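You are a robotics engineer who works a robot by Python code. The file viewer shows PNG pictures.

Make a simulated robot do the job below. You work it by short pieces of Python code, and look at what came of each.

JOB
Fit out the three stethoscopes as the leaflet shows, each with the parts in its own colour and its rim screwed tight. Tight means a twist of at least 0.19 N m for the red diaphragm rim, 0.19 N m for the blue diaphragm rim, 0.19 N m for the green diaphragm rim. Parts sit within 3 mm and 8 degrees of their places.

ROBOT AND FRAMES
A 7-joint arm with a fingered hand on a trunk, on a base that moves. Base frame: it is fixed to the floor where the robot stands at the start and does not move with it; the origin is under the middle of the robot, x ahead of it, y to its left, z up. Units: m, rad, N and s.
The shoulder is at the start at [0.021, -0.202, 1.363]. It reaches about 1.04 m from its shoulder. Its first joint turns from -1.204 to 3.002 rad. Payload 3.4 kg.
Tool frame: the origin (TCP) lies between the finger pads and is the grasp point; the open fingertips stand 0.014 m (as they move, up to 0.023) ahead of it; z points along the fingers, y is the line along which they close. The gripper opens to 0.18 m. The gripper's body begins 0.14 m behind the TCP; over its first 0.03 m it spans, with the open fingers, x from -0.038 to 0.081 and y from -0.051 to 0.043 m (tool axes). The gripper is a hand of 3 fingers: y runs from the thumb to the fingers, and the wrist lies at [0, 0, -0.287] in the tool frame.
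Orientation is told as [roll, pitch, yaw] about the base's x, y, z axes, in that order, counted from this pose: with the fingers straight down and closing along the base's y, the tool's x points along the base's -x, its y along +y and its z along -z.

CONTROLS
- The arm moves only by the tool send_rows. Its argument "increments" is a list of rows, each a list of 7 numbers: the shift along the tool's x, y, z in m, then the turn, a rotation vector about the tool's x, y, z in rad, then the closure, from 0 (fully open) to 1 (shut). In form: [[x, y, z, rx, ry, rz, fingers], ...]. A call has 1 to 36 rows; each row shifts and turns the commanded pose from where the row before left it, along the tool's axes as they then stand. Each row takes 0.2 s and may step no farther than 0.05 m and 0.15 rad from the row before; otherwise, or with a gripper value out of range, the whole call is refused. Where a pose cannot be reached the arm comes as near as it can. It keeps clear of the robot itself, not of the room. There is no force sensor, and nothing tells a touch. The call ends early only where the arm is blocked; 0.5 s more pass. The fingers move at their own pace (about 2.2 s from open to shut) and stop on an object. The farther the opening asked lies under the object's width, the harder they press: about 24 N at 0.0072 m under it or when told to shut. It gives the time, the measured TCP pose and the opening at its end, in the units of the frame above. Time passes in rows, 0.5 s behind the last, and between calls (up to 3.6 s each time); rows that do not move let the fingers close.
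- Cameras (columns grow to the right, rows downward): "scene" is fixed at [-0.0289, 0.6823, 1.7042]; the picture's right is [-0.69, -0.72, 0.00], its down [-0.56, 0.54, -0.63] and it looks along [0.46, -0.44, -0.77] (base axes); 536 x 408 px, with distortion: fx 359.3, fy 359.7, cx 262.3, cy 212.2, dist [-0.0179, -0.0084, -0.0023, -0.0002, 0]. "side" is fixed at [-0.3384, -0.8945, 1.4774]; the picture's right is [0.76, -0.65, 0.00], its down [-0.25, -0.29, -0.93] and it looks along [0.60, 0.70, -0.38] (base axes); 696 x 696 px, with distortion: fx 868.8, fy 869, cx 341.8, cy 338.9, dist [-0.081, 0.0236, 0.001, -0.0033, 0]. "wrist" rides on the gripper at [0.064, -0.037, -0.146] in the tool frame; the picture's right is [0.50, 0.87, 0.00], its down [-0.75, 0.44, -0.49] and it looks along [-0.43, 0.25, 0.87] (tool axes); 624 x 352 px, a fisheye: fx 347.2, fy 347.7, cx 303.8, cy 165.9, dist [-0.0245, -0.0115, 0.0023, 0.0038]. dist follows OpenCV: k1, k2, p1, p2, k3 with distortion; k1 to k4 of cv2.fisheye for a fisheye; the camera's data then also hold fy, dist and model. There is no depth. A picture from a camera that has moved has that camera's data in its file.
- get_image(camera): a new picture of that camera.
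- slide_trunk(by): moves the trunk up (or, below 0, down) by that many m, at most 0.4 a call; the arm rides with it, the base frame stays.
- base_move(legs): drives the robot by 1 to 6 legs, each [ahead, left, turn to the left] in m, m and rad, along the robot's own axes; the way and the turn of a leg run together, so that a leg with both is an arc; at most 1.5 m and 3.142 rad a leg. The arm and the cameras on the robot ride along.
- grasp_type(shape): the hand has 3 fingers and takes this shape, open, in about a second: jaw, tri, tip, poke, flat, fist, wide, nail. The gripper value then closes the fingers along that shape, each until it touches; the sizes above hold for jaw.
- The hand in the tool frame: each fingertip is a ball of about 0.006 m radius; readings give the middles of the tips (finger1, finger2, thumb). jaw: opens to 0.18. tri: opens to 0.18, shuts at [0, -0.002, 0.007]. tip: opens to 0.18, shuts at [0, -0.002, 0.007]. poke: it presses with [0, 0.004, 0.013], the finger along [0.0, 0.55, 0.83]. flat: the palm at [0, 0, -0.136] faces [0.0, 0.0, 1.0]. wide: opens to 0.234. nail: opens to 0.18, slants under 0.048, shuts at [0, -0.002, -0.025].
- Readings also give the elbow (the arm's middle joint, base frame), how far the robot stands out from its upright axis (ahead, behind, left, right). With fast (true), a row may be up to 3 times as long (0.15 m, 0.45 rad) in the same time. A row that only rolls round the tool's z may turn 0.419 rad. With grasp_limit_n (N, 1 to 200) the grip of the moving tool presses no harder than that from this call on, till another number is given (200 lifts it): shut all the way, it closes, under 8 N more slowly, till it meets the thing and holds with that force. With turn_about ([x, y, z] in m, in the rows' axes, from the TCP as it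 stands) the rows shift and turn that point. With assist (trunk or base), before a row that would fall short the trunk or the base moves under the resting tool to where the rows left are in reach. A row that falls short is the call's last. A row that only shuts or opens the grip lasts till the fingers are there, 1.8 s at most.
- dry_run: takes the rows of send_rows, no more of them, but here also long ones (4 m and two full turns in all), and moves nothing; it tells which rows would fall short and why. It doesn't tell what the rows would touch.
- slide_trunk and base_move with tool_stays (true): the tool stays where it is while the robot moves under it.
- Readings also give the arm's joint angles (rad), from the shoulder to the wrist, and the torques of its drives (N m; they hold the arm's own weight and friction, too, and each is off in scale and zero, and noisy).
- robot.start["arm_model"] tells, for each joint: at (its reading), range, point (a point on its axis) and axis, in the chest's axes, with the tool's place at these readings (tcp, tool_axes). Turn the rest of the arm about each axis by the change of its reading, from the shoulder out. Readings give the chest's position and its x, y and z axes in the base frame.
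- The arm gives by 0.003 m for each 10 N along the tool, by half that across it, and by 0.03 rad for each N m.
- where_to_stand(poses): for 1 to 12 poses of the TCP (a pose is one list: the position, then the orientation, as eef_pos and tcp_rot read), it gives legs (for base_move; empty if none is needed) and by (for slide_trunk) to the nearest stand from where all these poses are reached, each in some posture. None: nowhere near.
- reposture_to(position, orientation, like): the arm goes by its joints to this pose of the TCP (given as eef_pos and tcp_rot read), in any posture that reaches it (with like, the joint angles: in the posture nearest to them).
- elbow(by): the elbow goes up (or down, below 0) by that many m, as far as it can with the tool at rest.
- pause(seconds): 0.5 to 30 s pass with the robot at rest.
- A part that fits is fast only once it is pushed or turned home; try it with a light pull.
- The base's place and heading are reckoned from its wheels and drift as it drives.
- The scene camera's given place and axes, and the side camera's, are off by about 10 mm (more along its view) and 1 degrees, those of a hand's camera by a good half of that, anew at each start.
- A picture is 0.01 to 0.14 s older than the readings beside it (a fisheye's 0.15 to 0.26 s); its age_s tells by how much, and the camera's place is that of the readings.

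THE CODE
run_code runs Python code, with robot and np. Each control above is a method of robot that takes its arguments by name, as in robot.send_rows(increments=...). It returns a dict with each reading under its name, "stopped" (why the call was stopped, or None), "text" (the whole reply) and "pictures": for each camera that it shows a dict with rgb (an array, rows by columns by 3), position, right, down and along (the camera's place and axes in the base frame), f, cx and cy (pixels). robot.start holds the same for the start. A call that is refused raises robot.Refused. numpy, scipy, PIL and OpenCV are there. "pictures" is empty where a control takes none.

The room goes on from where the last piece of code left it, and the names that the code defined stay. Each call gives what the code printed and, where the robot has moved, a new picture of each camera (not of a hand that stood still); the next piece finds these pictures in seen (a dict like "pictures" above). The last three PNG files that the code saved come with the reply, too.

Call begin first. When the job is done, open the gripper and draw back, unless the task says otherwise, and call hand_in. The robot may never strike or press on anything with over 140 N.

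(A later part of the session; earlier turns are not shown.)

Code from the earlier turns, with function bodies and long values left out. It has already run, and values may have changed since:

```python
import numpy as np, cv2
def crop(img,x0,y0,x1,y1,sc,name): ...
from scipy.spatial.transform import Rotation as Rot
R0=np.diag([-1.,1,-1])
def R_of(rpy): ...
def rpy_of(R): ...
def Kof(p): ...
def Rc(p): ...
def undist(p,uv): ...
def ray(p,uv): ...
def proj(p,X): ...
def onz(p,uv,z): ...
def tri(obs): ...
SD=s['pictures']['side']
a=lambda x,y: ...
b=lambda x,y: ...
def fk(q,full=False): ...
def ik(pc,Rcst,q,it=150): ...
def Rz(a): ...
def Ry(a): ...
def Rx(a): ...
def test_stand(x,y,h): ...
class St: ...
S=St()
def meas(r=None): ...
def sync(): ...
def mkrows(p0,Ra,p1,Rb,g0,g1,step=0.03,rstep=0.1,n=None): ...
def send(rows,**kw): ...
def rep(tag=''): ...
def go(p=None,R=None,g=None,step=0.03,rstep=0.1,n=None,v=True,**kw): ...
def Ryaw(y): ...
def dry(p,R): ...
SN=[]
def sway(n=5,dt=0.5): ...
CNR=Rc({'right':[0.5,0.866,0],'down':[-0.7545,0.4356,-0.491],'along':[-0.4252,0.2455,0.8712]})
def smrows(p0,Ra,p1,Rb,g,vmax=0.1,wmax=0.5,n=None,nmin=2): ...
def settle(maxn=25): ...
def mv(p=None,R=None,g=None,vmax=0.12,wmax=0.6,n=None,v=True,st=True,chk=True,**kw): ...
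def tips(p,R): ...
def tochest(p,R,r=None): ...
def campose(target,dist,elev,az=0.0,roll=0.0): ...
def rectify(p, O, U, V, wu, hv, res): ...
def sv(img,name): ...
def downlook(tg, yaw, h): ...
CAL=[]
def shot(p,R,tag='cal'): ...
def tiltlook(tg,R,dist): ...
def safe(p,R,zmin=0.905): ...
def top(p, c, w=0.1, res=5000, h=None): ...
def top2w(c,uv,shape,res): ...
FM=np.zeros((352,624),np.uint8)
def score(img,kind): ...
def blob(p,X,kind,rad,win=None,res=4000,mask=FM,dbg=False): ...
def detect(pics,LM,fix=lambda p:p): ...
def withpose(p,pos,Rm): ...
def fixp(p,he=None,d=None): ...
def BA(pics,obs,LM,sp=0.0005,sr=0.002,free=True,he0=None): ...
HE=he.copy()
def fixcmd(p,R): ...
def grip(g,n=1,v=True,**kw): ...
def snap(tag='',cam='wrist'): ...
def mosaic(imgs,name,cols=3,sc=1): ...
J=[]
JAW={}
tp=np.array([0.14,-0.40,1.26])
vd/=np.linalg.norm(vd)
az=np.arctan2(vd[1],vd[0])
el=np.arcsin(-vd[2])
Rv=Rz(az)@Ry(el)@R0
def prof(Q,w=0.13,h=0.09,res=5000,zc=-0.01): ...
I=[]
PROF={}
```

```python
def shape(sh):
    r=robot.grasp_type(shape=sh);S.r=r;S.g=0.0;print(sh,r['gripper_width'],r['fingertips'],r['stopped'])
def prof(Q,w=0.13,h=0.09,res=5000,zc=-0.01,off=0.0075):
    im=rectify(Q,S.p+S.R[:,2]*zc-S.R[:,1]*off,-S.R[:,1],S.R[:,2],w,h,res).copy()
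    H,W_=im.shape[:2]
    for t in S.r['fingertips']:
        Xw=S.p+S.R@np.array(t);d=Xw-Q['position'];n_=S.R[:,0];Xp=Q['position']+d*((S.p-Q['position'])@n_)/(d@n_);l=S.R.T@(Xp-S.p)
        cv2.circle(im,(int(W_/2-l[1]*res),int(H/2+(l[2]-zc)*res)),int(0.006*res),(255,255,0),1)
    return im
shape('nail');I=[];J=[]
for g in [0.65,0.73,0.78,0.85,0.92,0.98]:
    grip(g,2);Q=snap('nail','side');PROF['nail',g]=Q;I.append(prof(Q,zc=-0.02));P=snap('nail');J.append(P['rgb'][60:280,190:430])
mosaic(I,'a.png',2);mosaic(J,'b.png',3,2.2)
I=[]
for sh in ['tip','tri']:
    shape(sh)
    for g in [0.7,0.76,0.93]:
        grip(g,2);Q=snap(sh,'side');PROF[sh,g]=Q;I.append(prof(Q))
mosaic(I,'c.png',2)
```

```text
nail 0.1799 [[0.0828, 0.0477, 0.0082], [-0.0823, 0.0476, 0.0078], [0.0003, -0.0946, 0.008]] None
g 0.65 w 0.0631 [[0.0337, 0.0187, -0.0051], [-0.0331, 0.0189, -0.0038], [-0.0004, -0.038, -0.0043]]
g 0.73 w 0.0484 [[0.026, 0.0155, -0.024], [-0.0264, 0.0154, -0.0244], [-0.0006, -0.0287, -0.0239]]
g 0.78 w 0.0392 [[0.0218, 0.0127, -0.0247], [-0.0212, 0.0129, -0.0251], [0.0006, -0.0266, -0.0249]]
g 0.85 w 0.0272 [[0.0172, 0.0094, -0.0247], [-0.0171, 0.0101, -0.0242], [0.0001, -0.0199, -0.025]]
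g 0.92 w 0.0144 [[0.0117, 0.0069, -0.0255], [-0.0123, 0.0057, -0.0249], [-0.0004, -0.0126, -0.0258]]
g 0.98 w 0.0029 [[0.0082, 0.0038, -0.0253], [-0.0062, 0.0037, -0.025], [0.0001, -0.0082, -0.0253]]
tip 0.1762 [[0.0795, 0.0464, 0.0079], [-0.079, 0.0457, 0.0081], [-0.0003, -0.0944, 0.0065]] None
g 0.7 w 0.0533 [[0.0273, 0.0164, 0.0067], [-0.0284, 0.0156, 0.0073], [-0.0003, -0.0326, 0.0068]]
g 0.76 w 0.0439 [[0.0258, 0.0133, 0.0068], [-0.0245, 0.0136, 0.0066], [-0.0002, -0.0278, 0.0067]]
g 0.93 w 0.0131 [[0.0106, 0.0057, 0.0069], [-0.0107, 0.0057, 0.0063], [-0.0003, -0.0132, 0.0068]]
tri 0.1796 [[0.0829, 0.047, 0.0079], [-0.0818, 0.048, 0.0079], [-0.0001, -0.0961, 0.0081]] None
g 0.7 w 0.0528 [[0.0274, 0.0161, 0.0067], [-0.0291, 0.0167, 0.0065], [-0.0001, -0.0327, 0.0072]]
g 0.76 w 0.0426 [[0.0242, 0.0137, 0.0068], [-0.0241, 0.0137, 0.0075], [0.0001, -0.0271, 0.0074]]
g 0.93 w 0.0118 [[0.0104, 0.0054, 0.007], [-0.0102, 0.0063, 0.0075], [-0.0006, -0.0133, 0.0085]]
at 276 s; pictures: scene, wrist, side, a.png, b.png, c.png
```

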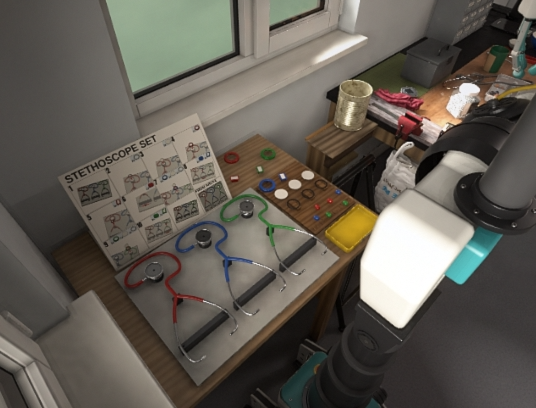

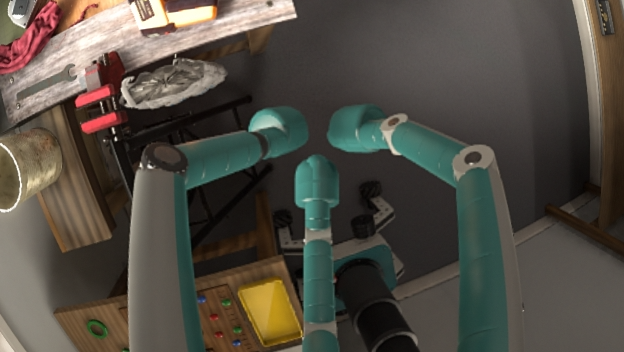

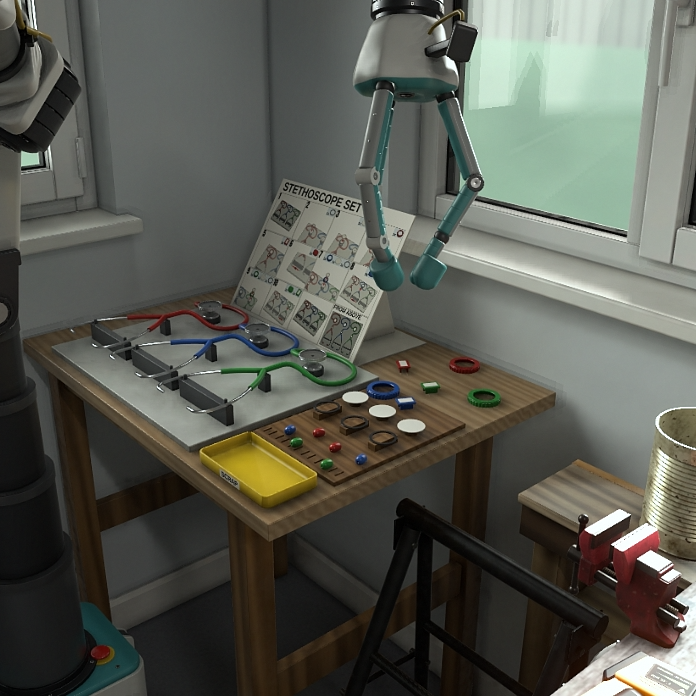

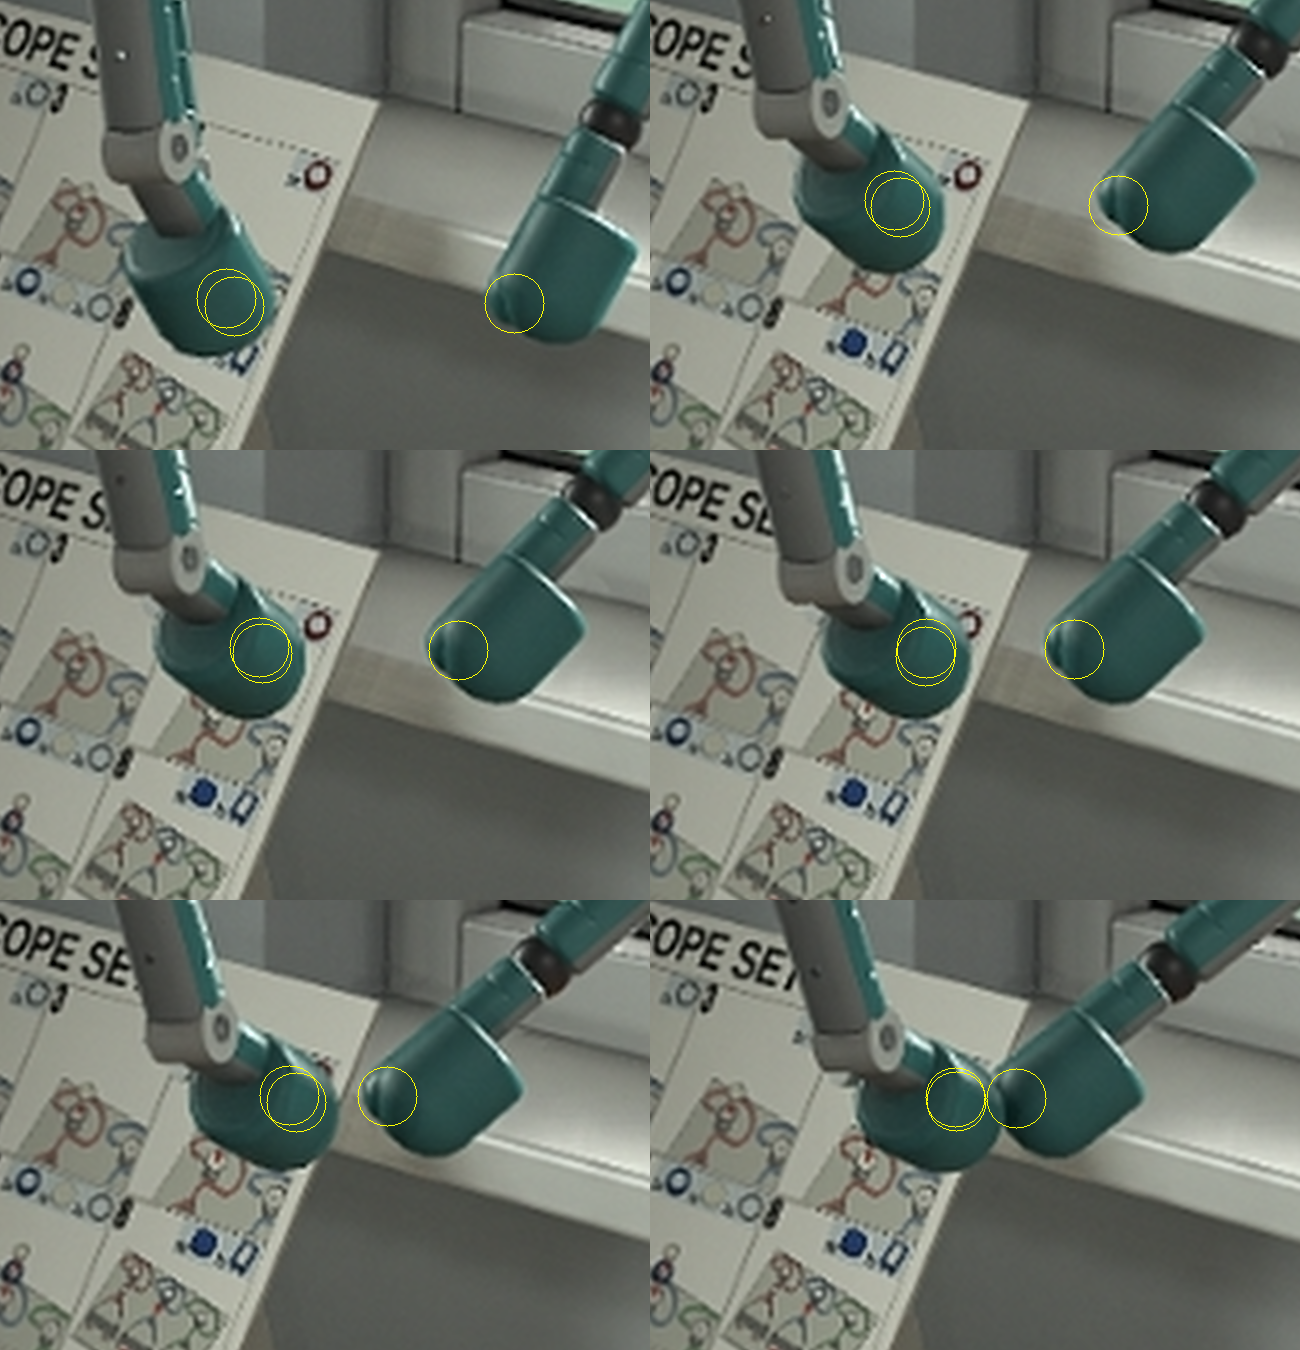

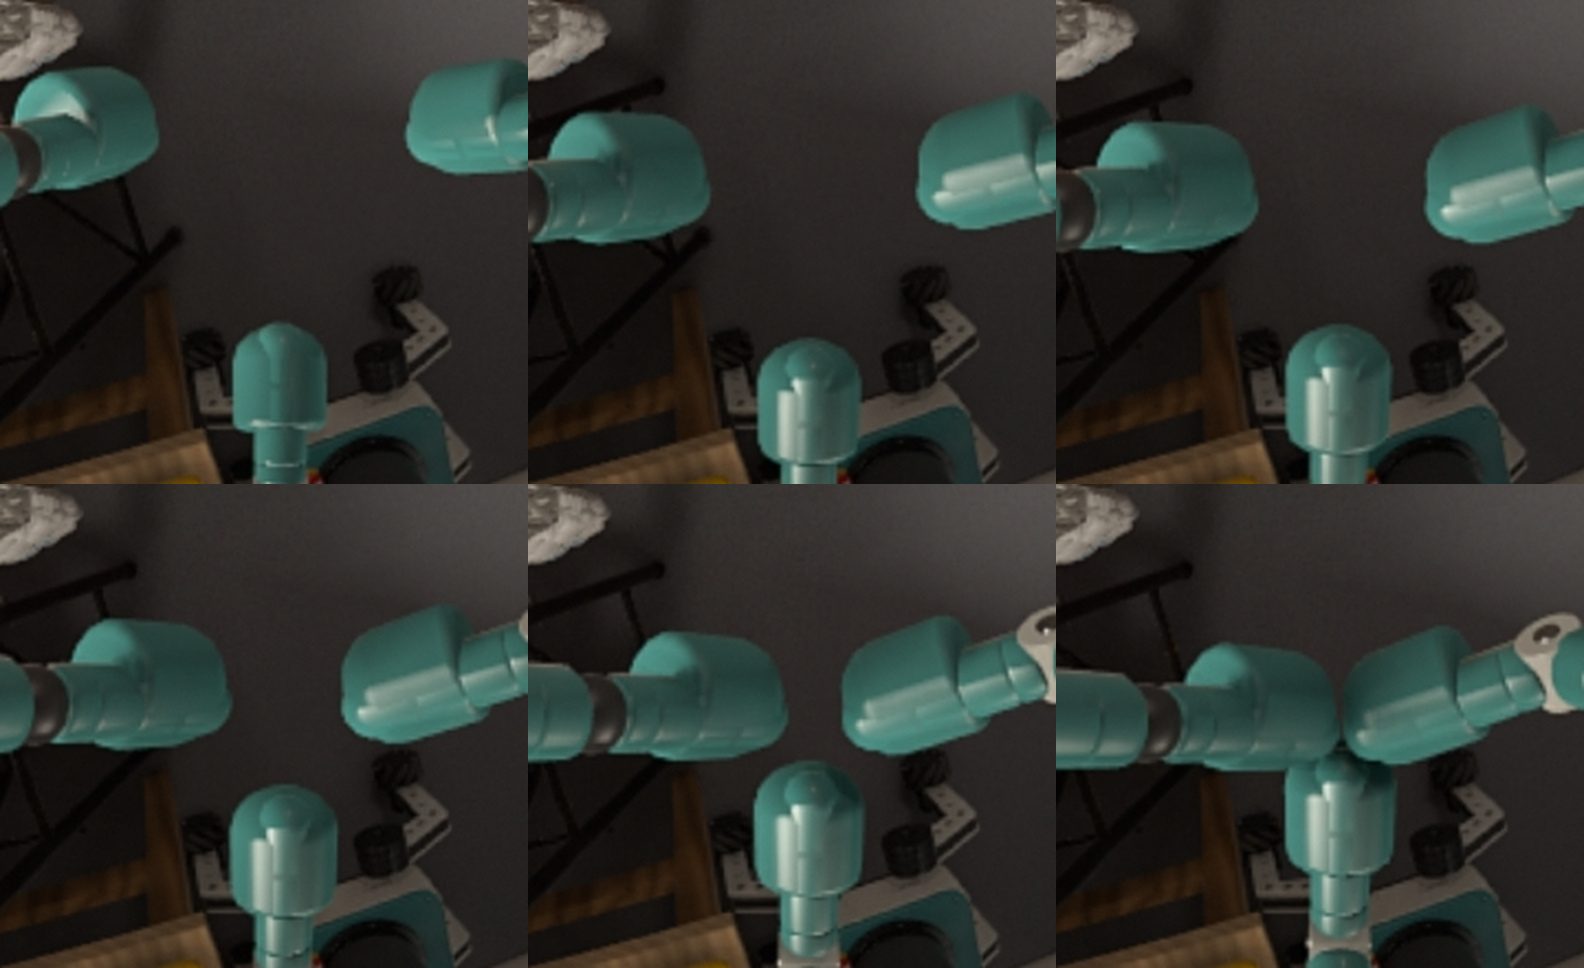

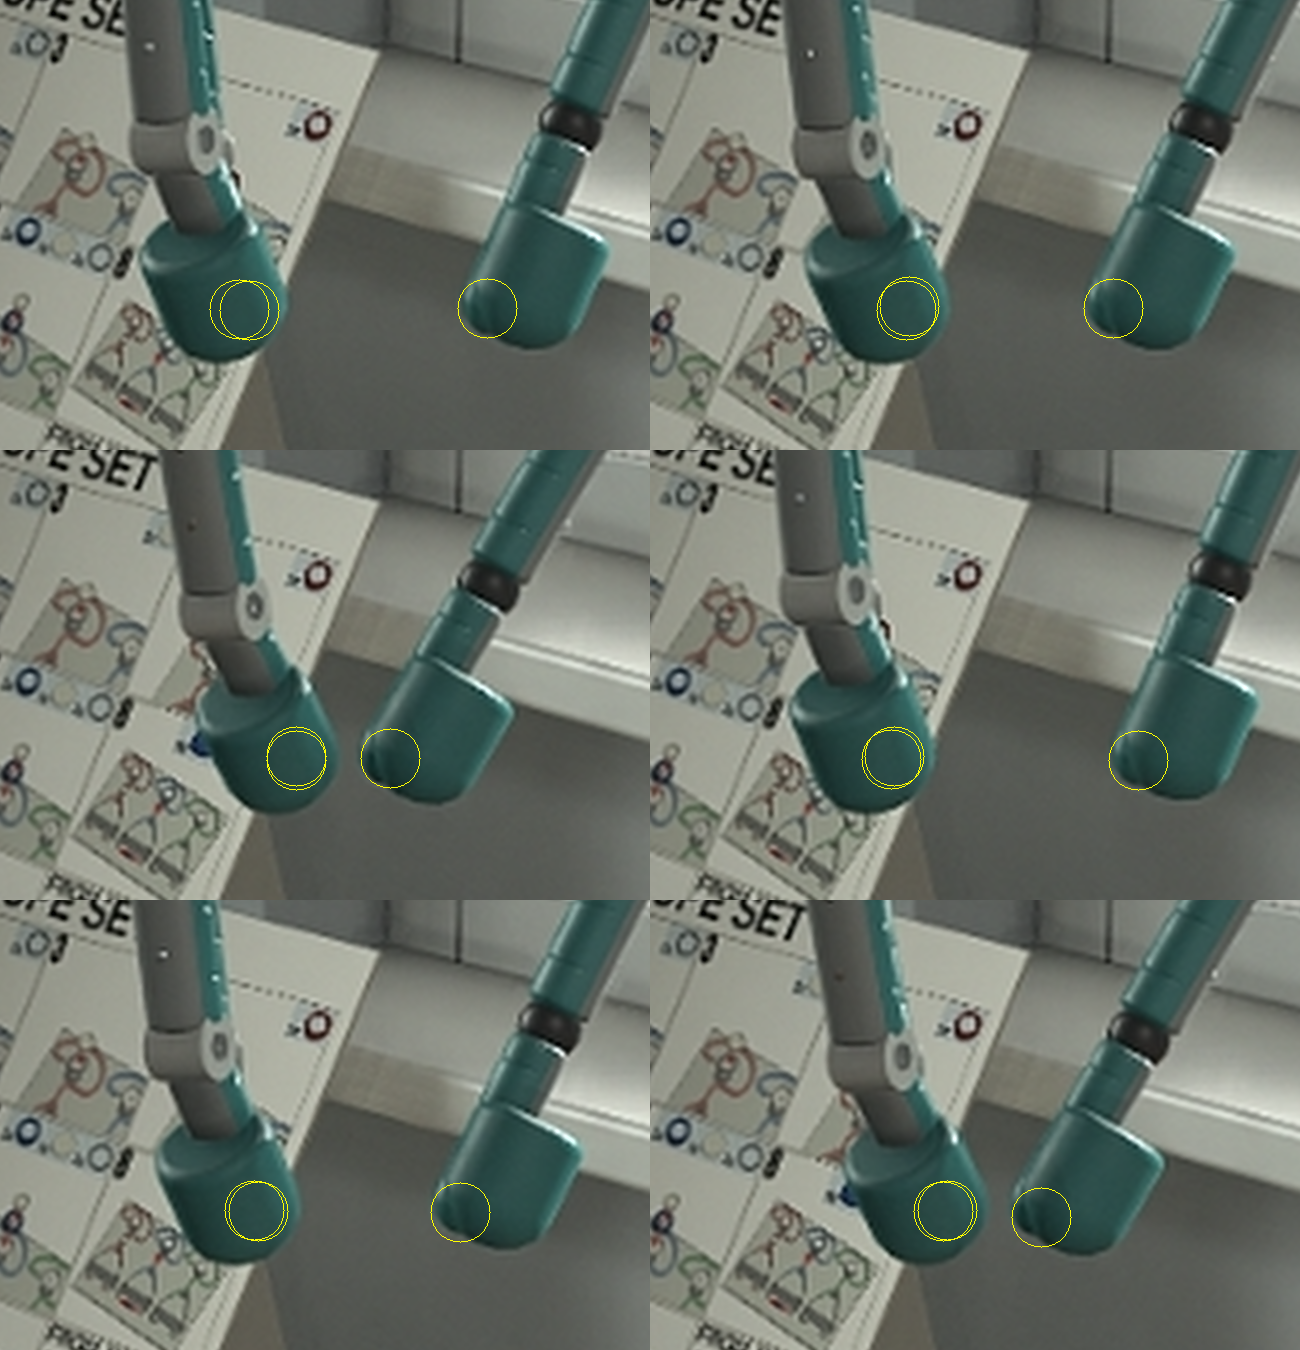

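```python
def toolcam(p,he=None):
    he=HE if he is None else he
    Rn=CNR@Rot.from_rotvec([-0.0016,-0.0002,0]).as_matrix()
    return withpose(p,np.array([0.0642,-0.0368,-0.1439])+Rn@he[:3],Rn@Rot.from_rotvec(he[3:]).as_matrix())
print(toolcam(P)['position'])
def zoom(p,c,half=60,sc=5):
    x0,y0=c[0]-half,c[1]-half
    M=np.array([[1/sc,0,x0],[0,1/sc,y0]],float)
    im=cv2.warpAffine(p['rgb'],M,(2*half*sc,2*half*sc),flags=cv2.INTER_LANCZOS4|cv2.WARP_INVERSE_MAP)
    return im,(lambda uv:(np.asarray(uv)-[x0,y0])*sc)
def poly(im,pts,col=(255,255,0),closed=True):
    cv2.polylines(im,[np.round(np.asarray(pts)*16).astype(np.int32)],closed,col,1,cv2.LINE_AA,4)
def ballpts(cam,X,r,n=40):
    d=X-cam['position'];d/=np.linalg.norm(d);u=np.cross(d,[0.3,0.5,0.1]);u/=np.linalg.norm(u);v=np.cross(d,u);a_=np.linspace(0,2*np.pi,n,endpoint=False)
    return proj(cam,X+r*(np.cos(a_)[:,None]*u+np.sin(a_)[:,None]*v))
I=[]
for P in [JAW[0.76],JAW[0.93]]+[x for x in SN if x['tag']=='nail' and x['model']=='fisheye'][2:5:2]:
    im,f=zoom(P,(318,165),70,5);tc=toolcam(P);w=P['last']['gripper_width'];z=np.mean(P['last']['fingertips'],axis=0)[2]
    for an in [np.pi/6,5*np.pi/6,-np.pi/2]:
        poly(im,f(ballpts(tc,np.array([(w/2+0.006)*np.cos(an),(w/2+0.006)*np.sin(an),z]),0.006)))
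    I.append(im)
mosaic(I,'a.png',2)
```

```text
[ 0.0647 -0.0447 -0.1486]
at 276 s; pictures: a.png
```

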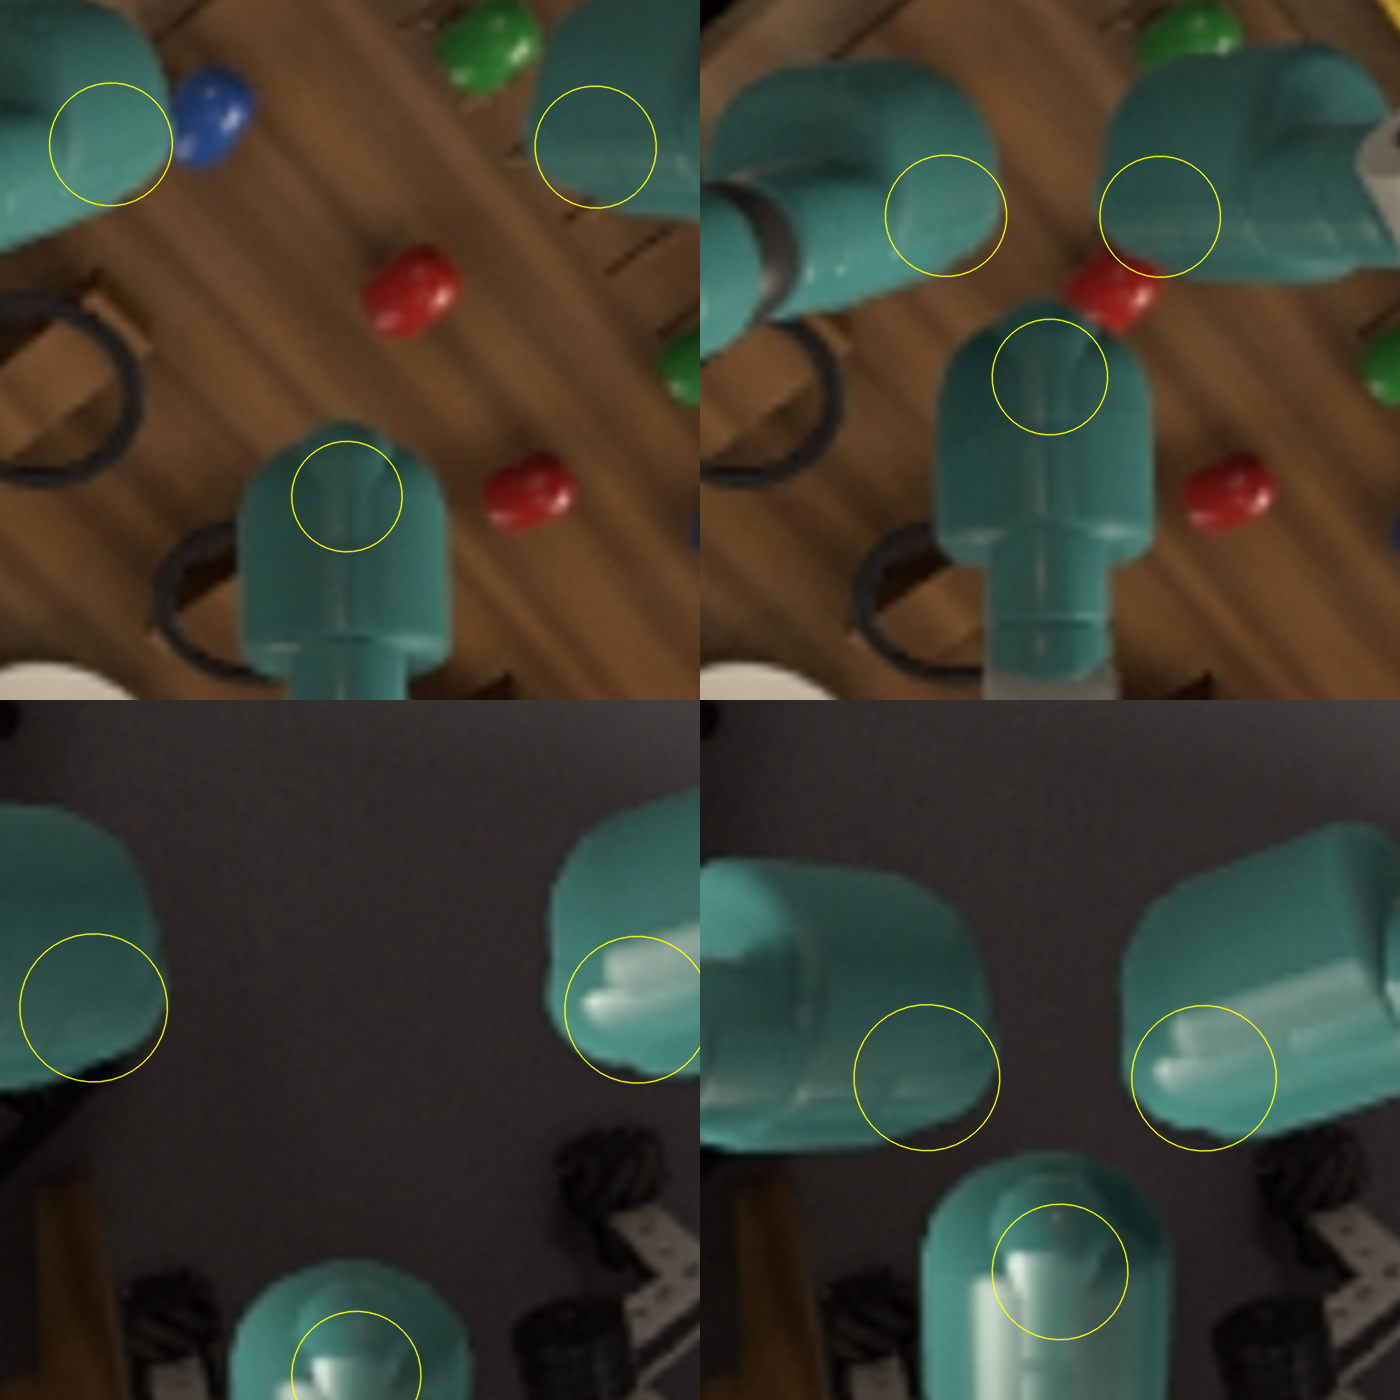

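```python
shape('jaw')
mv([0.38,-0.08,1.15],Ryaw(0.6))
mv([0.42,0.12,1.02],Ryaw(0.6))
SUR=[]
def shot(p,R,tag='sur',L=None):
    mv(p,R);P=snap(tag);(SUR if L is None else L).append(P);return P
for tg,yaw,h in [((0.50,0.215,0.865),0.6,0.06),((0.50,0.383,0.865),0.8,0.06),((0.50,0.55,0.865),1.05,0.06)]:
    p,R=downlook(tg,yaw,h);assert safe(p,R);P=shot(p,R)
for i in range(3): sv(top(fixp(SUR[i]),(0.50,0.217+0.167*i,0.867),0.16,5500,0.22),'abc'[i]+'.png')
```

```text
jaw 0.1801 [[0.0837, 0.0485, 0.0068], [-0.0831, 0.0482, 0.0079], [0.0003, -0.0954, 0.0078]] None
s3 t 285.9 pos [ 0.3827 -0.0813  1.1487] rpy [ 0.    -0.002  0.598] err mm [ 2.7 -1.3 -1.3] rot [ 0.001 -0.002 -0.002] w 0.1801 q [ 0.74  1.52 -0.51  1.99 -1.52  1.8   1.43]
s3 t 293.2 pos [0.4199 0.1193 1.0206] rpy [ 0.001 -0.002  0.598] err mm [-0.1 -0.7  0.6] rot [ 0.002 -0.001 -0.002] w 0.1801 q [ 0.9   0.96 -0.89  2.06 -1.86  1.82  1.91]
s2 t 297.6 pos [0.4826 0.1796 0.9239] rpy [ 0.001 -0.001  0.599] err mm [ 0.5  1.8 -1.1] rot [ 0.001 -0.    -0.001] w 0.1801 q [ 0.86  0.74 -1.    1.79 -2.06  1.71  1.84]
s3 t 302.9 pos [0.4903 0.3436 0.9255] rpy [ 0.006 -0.004  0.798] err mm [0.4 0.6 0.5] rot [ 0.007  0.002 -0.002] w 0.1801 q [ 0.96  0.36 -1.11  1.61 -2.14  1.77  1.83]
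s2 t 307.8 pos [0.4991 0.5101 0.9253] rpy [0.    0.002 1.053] err mm [-1.   1.4  0.3] rot [-0.002  0.001  0.003] w 0.1801 q [ 1.06 -0.04 -1.21  1.2  -2.19  1.7   1.63]
at 308 s; pictures: scene, wrist, side, a.png, b.png, c.png
```

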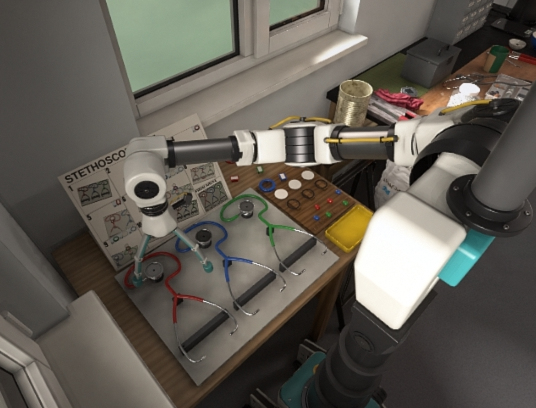

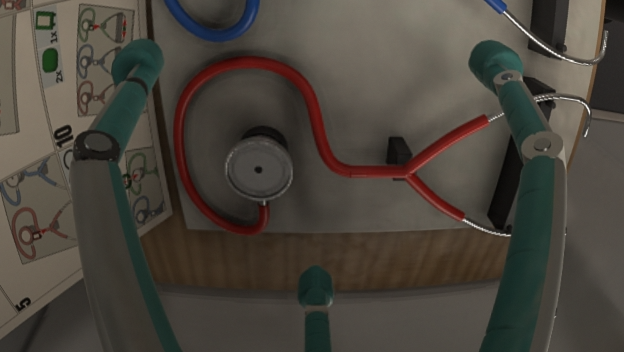

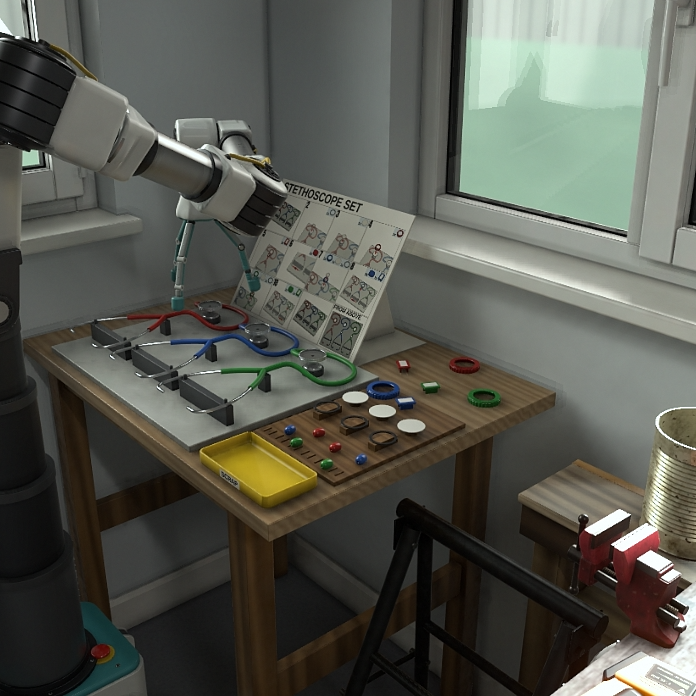

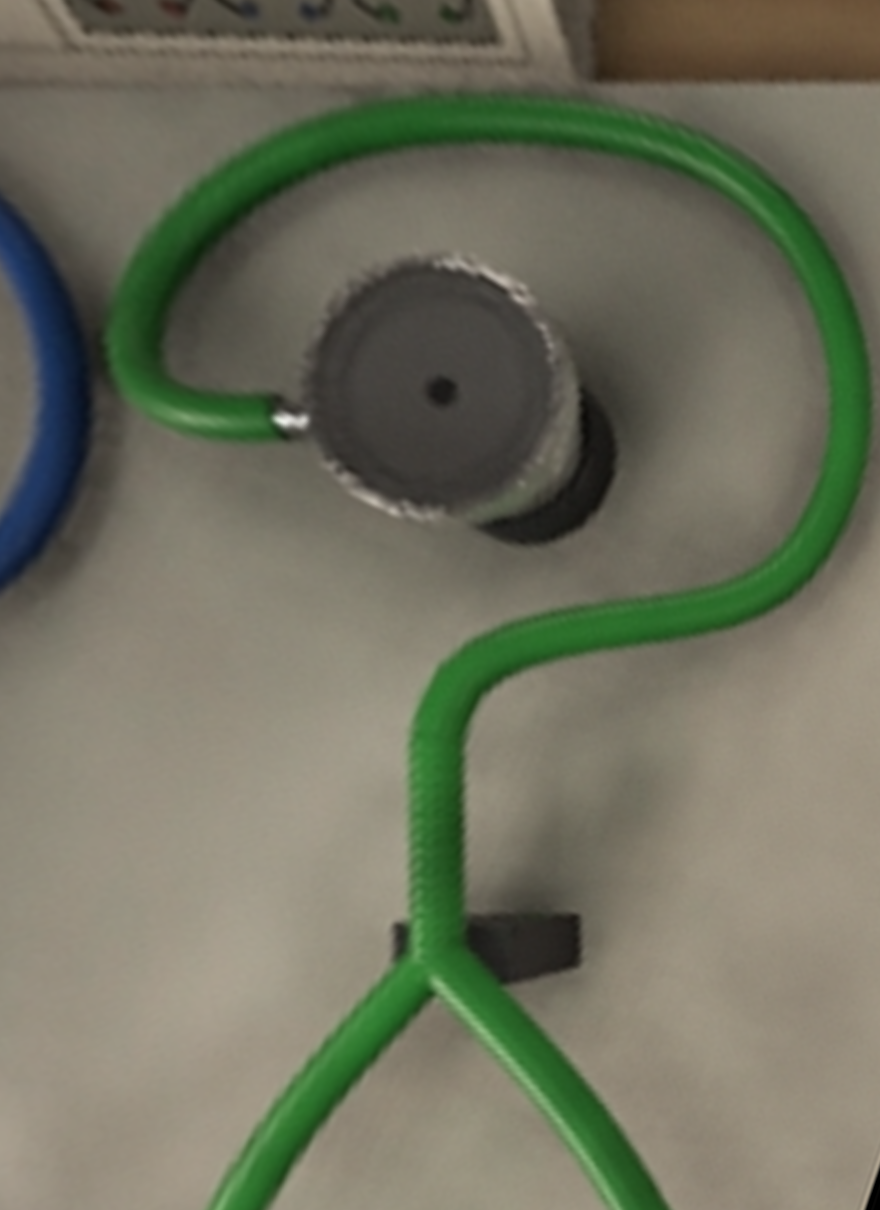

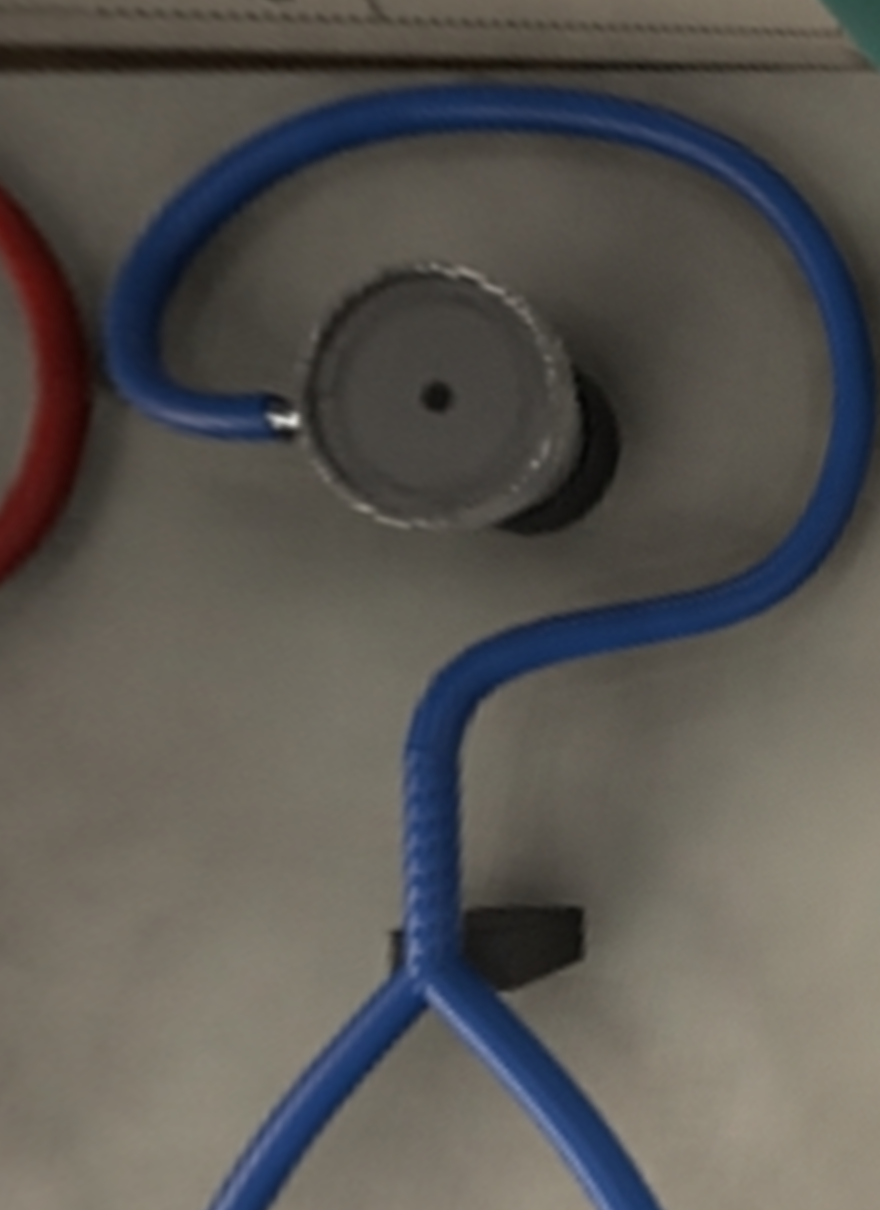

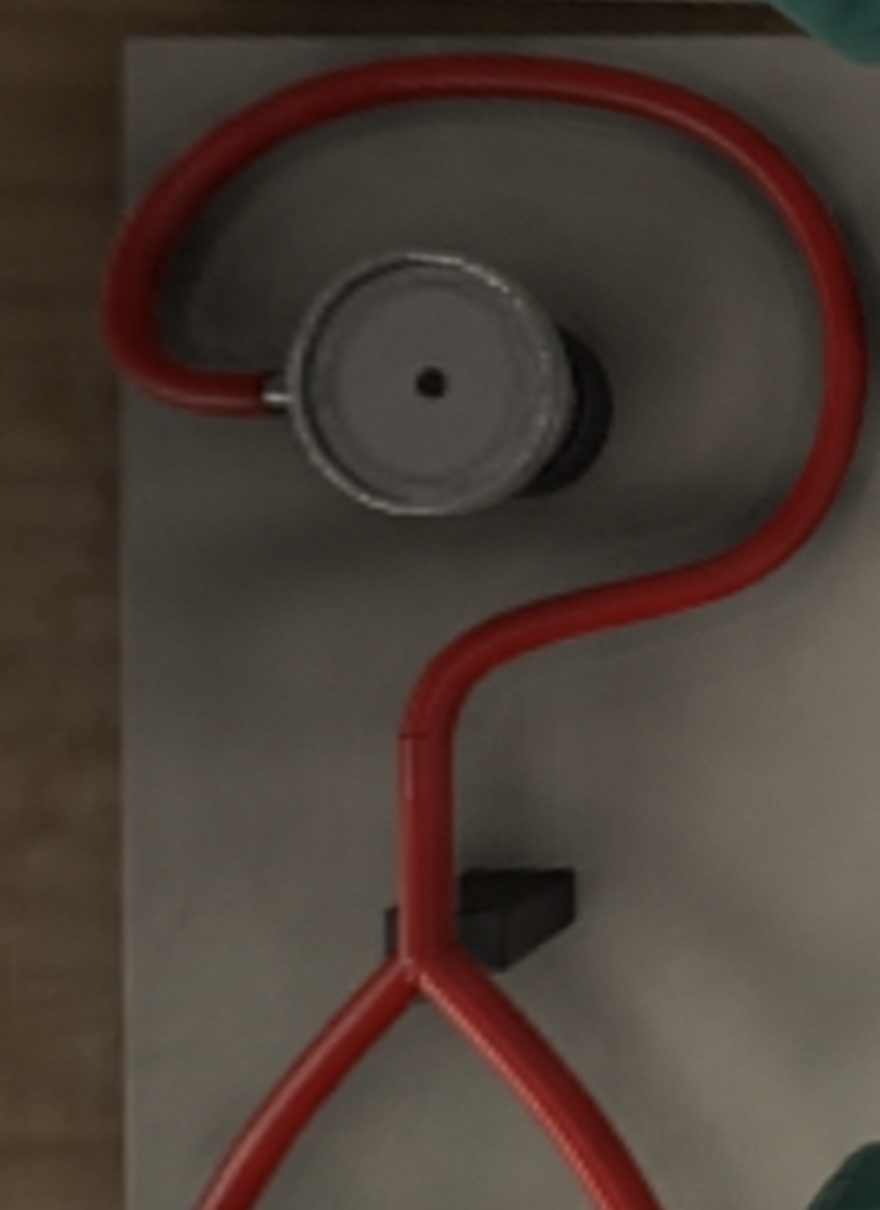

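```python
for tg,yaw,h in [((0.49,0.55,0.865),2.4,0.065),((0.49,0.383,0.865),2.4,0.065),((0.49,0.383,0.865),4.0,0.07),((0.49,0.217,0.865),4.0,0.07),((0.49,0.217,0.865),2.4,0.065),
                 ((0.29,0.217,0.865),2.6,0.06),((0.29,0.383,0.865),2.6,0.06),((0.29,0.53,0.865),2.6,0.06)]:
    p,R=downlook(tg,yaw,h)
    if not safe(p,R): print('skip');continue
    try: P=shot(p,R)
    except RuntimeError as e: print(str(e)[:250])
print(len(SUR))
for i in range(3): sv(top(fixp(SUR[-3+i]),(0.30,0.217+0.167*i,0.865),0.2,5500,0.16),'abc'[i]+'.png')
```

```text
s2 t 313.8 pos [0.5331 0.5414 0.9303] rpy [ 0.001 -0.002  2.4  ] err mm [0.1 1.  0.3] rot [0.001 0.002 0.   ] w 0.1801 q [ 1.2  -0.14 -1.35  0.96 -2.03  1.58  0.24]
s3 t 319.1 pos [0.5349 0.3727 0.9318] rpy [ 0.001 -0.002  2.4  ] err mm [ 1.9 -0.7  1.8] rot [0.001 0.002 0.   ] w 0.1801 q [ 1.15  0.29 -1.32  1.4  -1.99  1.61  0.22]
s2 t 325.8 pos [0.498  0.4292 0.9365] rpy [-0.003 -0.004 -2.287] err mm [-0.8  0.1  1.5] rot [-0.001  0.005 -0.004] w 0.1801 q [ 1.25  0.19 -1.48  1.4  -1.89  1.54 -1.22]
s4 t 331.9 pos [0.4979 0.2641 0.9358] rpy [-0.003 -0.004 -2.287] err mm [-0.9  1.   0.8] rot [-0.001  0.005 -0.004] w 0.1801 q [ 1.24  0.6  -1.48  1.67 -1.85  1.51 -1.35]
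s1 t 337.8 pos [0.5337 0.2091 0.9301] rpy [ 0.002 -0.002  2.405] err mm [0.7 1.7 0.1] rot [-0.     0.003  0.005] w 0.1801 q [ 1.14  0.67 -1.33  1.59 -1.91  1.55  0.05]
s3 t 343.9 pos [0.3315 0.2164 0.9252] rpy [-0.004 -0.003  2.596] err mm [0.2 0.2 0.2] rot [ 0.005  0.    -0.004] w 0.1801 q [ 1.02  0.83 -1.4   2.2  -2.01  1.59  0.31]
s3 t 349.3 pos [0.3305 0.3812 0.925 ] rpy [-0.005 -0.003  2.598] err mm [-0.8 -1.   0. ] rot [ 0.006 -0.    -0.002] w 0.1801 q [ 1.03  0.34 -1.42  1.97 -2.06  1.72  0.53]
s3 t 354.4 pos [0.3318 0.5309 0.9248] rpy [-0.005 -0.003  2.598] err mm [ 0.5  1.7 -0.2] rot [ 0.006 -0.    -0.002] w 0.1801 q [ 1.05 -0.04 -1.44  1.61 -2.1   1.72  0.56]
11
at 354 s; pictures: scene, wrist, side, a.png, b.png, c.png
```

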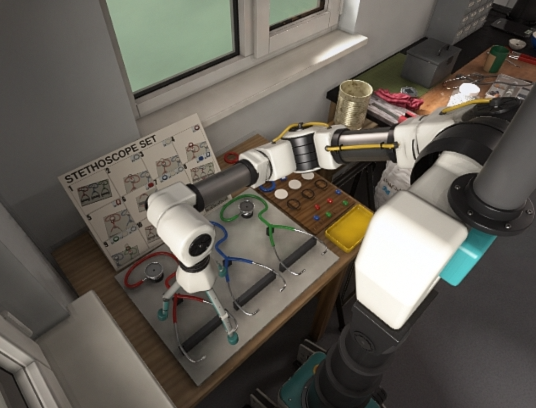

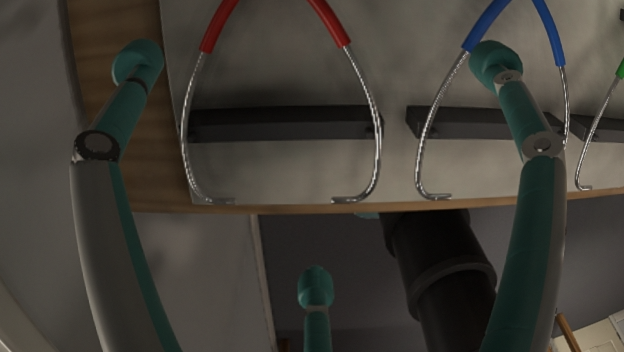

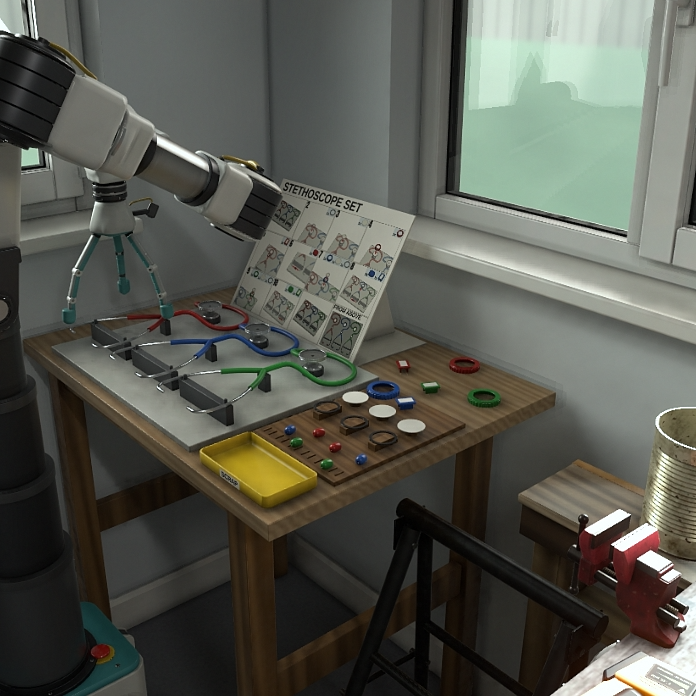

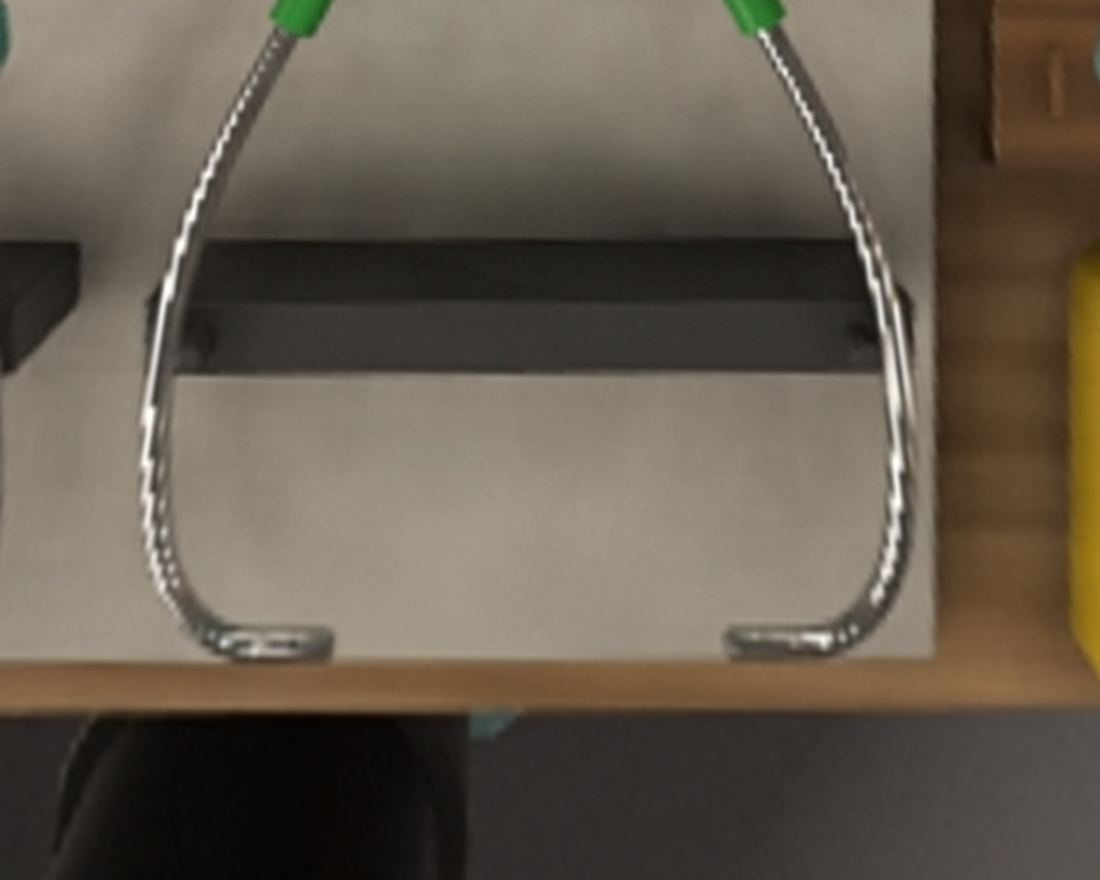

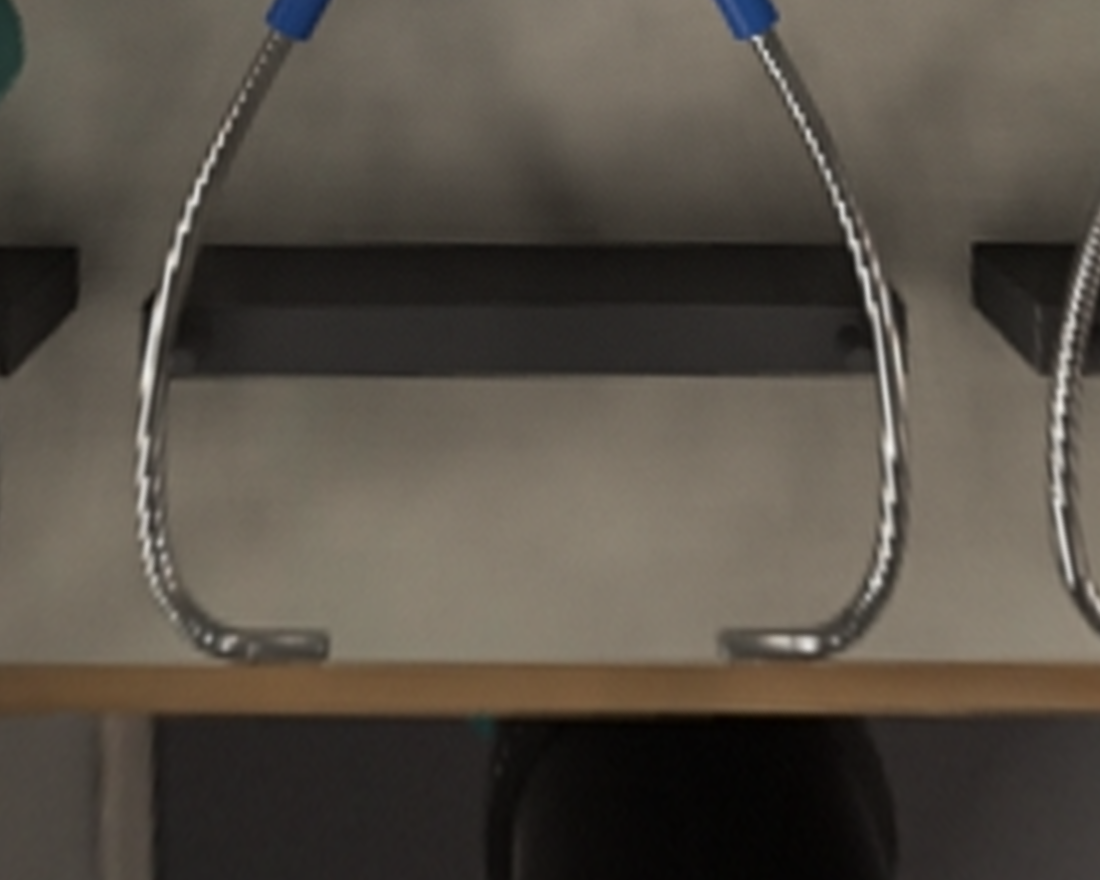

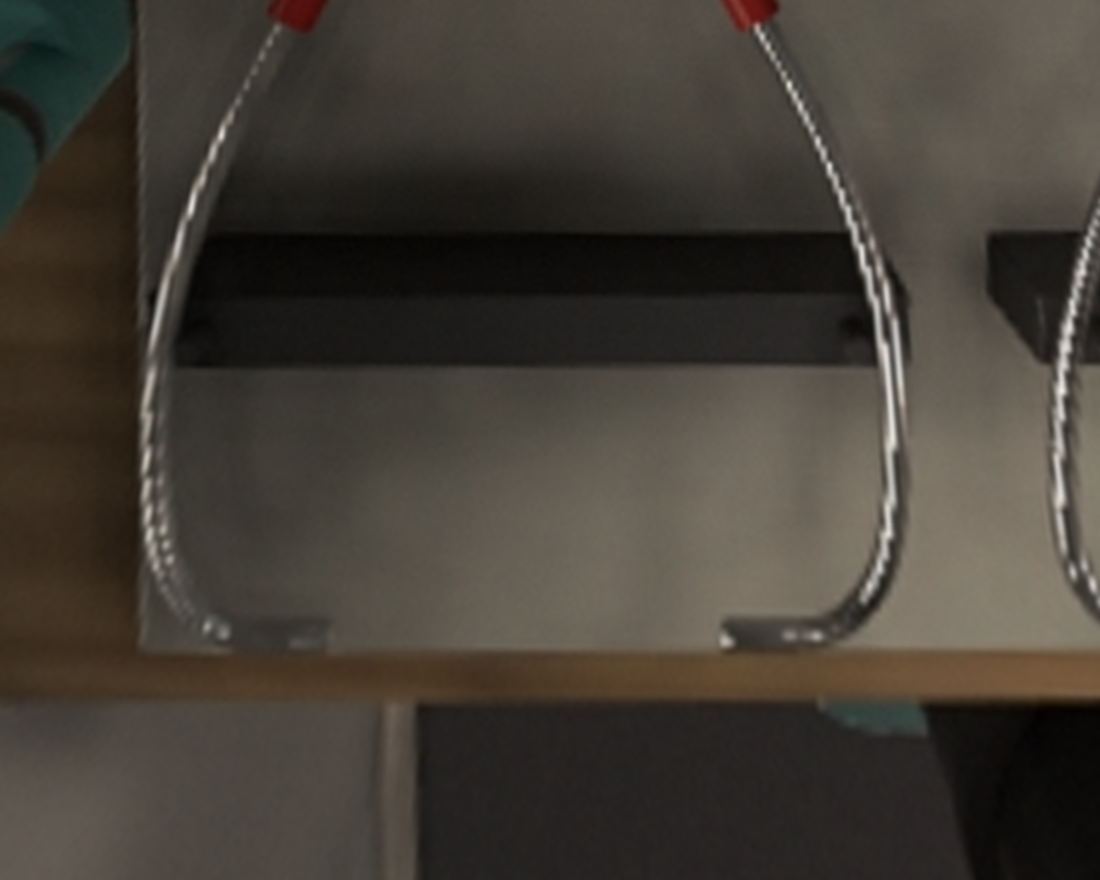

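```python
def dot(p,X,res=10000,rad=0.0026,win=0.014):
    uv=proj(p,X)
    if not(5<uv[0]<618 and 5<uv[1]<346): return None
    im=top(p,X,win+0.008,res).astype(float).mean(2);n=im.shape[0]
    g=cv2.GaussianBlur(im,(0,0),0.001*res);yy,xx=np.mgrid[:n,:n]
    gg=np.where(np.hypot(xx-n/2,yy-n/2)<win/2*res,g,1e3);cy,cx=np.unravel_index(gg.argmin(),g.shape)
    for _ in range(3):
        rr=np.hypot(xx-cx,yy-cy)/res;bg=np.median(im[(rr>0.0045)&(rr<0.007)]);w=np.clip((bg-im)/(bg-g.min()+1e-6),0,1)*(rr<0.0042);w=np.clip(w-0.25,0,None)
        if w.sum()<1: return None
        cx,cy=(w*xx).sum()/w.sum(),(w*yy).sum()/w.sum()
    if bg-g[int(cy),int(cx)]<0.3*bg or not (0.0012<np.sqrt((w>0.25).sum()/np.pi)/res<0.0036): return None
    Xw=top2w(X,[cx,cy],im.shape,res);return proj(p,Xw),Xw
CH={}
for k,y in zip('gbr',[0.217,0.385,0.552]):
    o=[]
    for i,p in enumerate(SUR+CAL):
        q=fixp(p);X0=np.array([0.539,y,0.867]);uv=proj(q,X0)
        if np.linalg.norm(q['position']-X0)>0.33: continue
        if 0<uv[0]<623 and 0<uv[1]<351 and not FM[int(uv[1]),int(uv[0])]:
            d=dot(q,X0)
            if d is not None: o.append((q,d[0]));print(k,i,d[1])
    X,e=tri(o);print(k,X,e);CH[k]=X
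I=[]
for i,k in [(0,'g'),(1,'b'),(2,'r'),(3,'r'),(4,'b'),(5,'b'),(6,'g'),(7,'g'),(1,'r')]:
    q=fixp(SUR[i]);im,f=zoom(q,proj(q,CH[k]).astype(int),45,5);I.append(np.clip(im*1.6,0,255).astype(np.uint8))
mosaic(I,'a.png',3)
```

```text
g 0 [0.5388 0.2167 0.867 ]
g 6 [0.5391 0.2209 0.867 ]
g 7 [0.5402 0.2191 0.867 ]
g 11 [0.5382 0.2153 0.867 ]
g 17 [0.5412 0.2135 0.867 ]
g 20 [0.5397 0.217  0.867 ]
g 23 [0.5391 0.2142 0.867 ]
g [0.5395 0.2181 0.8625] [array([ 0.7, -1.5]), array([-0.2,  0.5]), array([ 2. , -1.6]), array([0.9, 0.2]), array([-1.1,  0.1]), array([ 0.2, -1. ]), array([0.2, 0.9])]
b 1 [0.5377 0.3845 0.867 ]
b 4 [0.5409 0.3871 0.867 ]
b 5 [0.5379 0.39   0.867 ]
b [0.539  0.3875 0.862 ] [array([0.3, 0. ]), array([0.4, 0.2]), array([ 0.5, -0.3])]
r 2 [0.5402 0.5526 0.867 ]
r 3 [0.542 0.555 0.867]
r [0.5407 0.5553 0.8626] [array([0.2, 0.3]), array([ 0.2, -0.3])]
at 354 s; pictures: a.png
```

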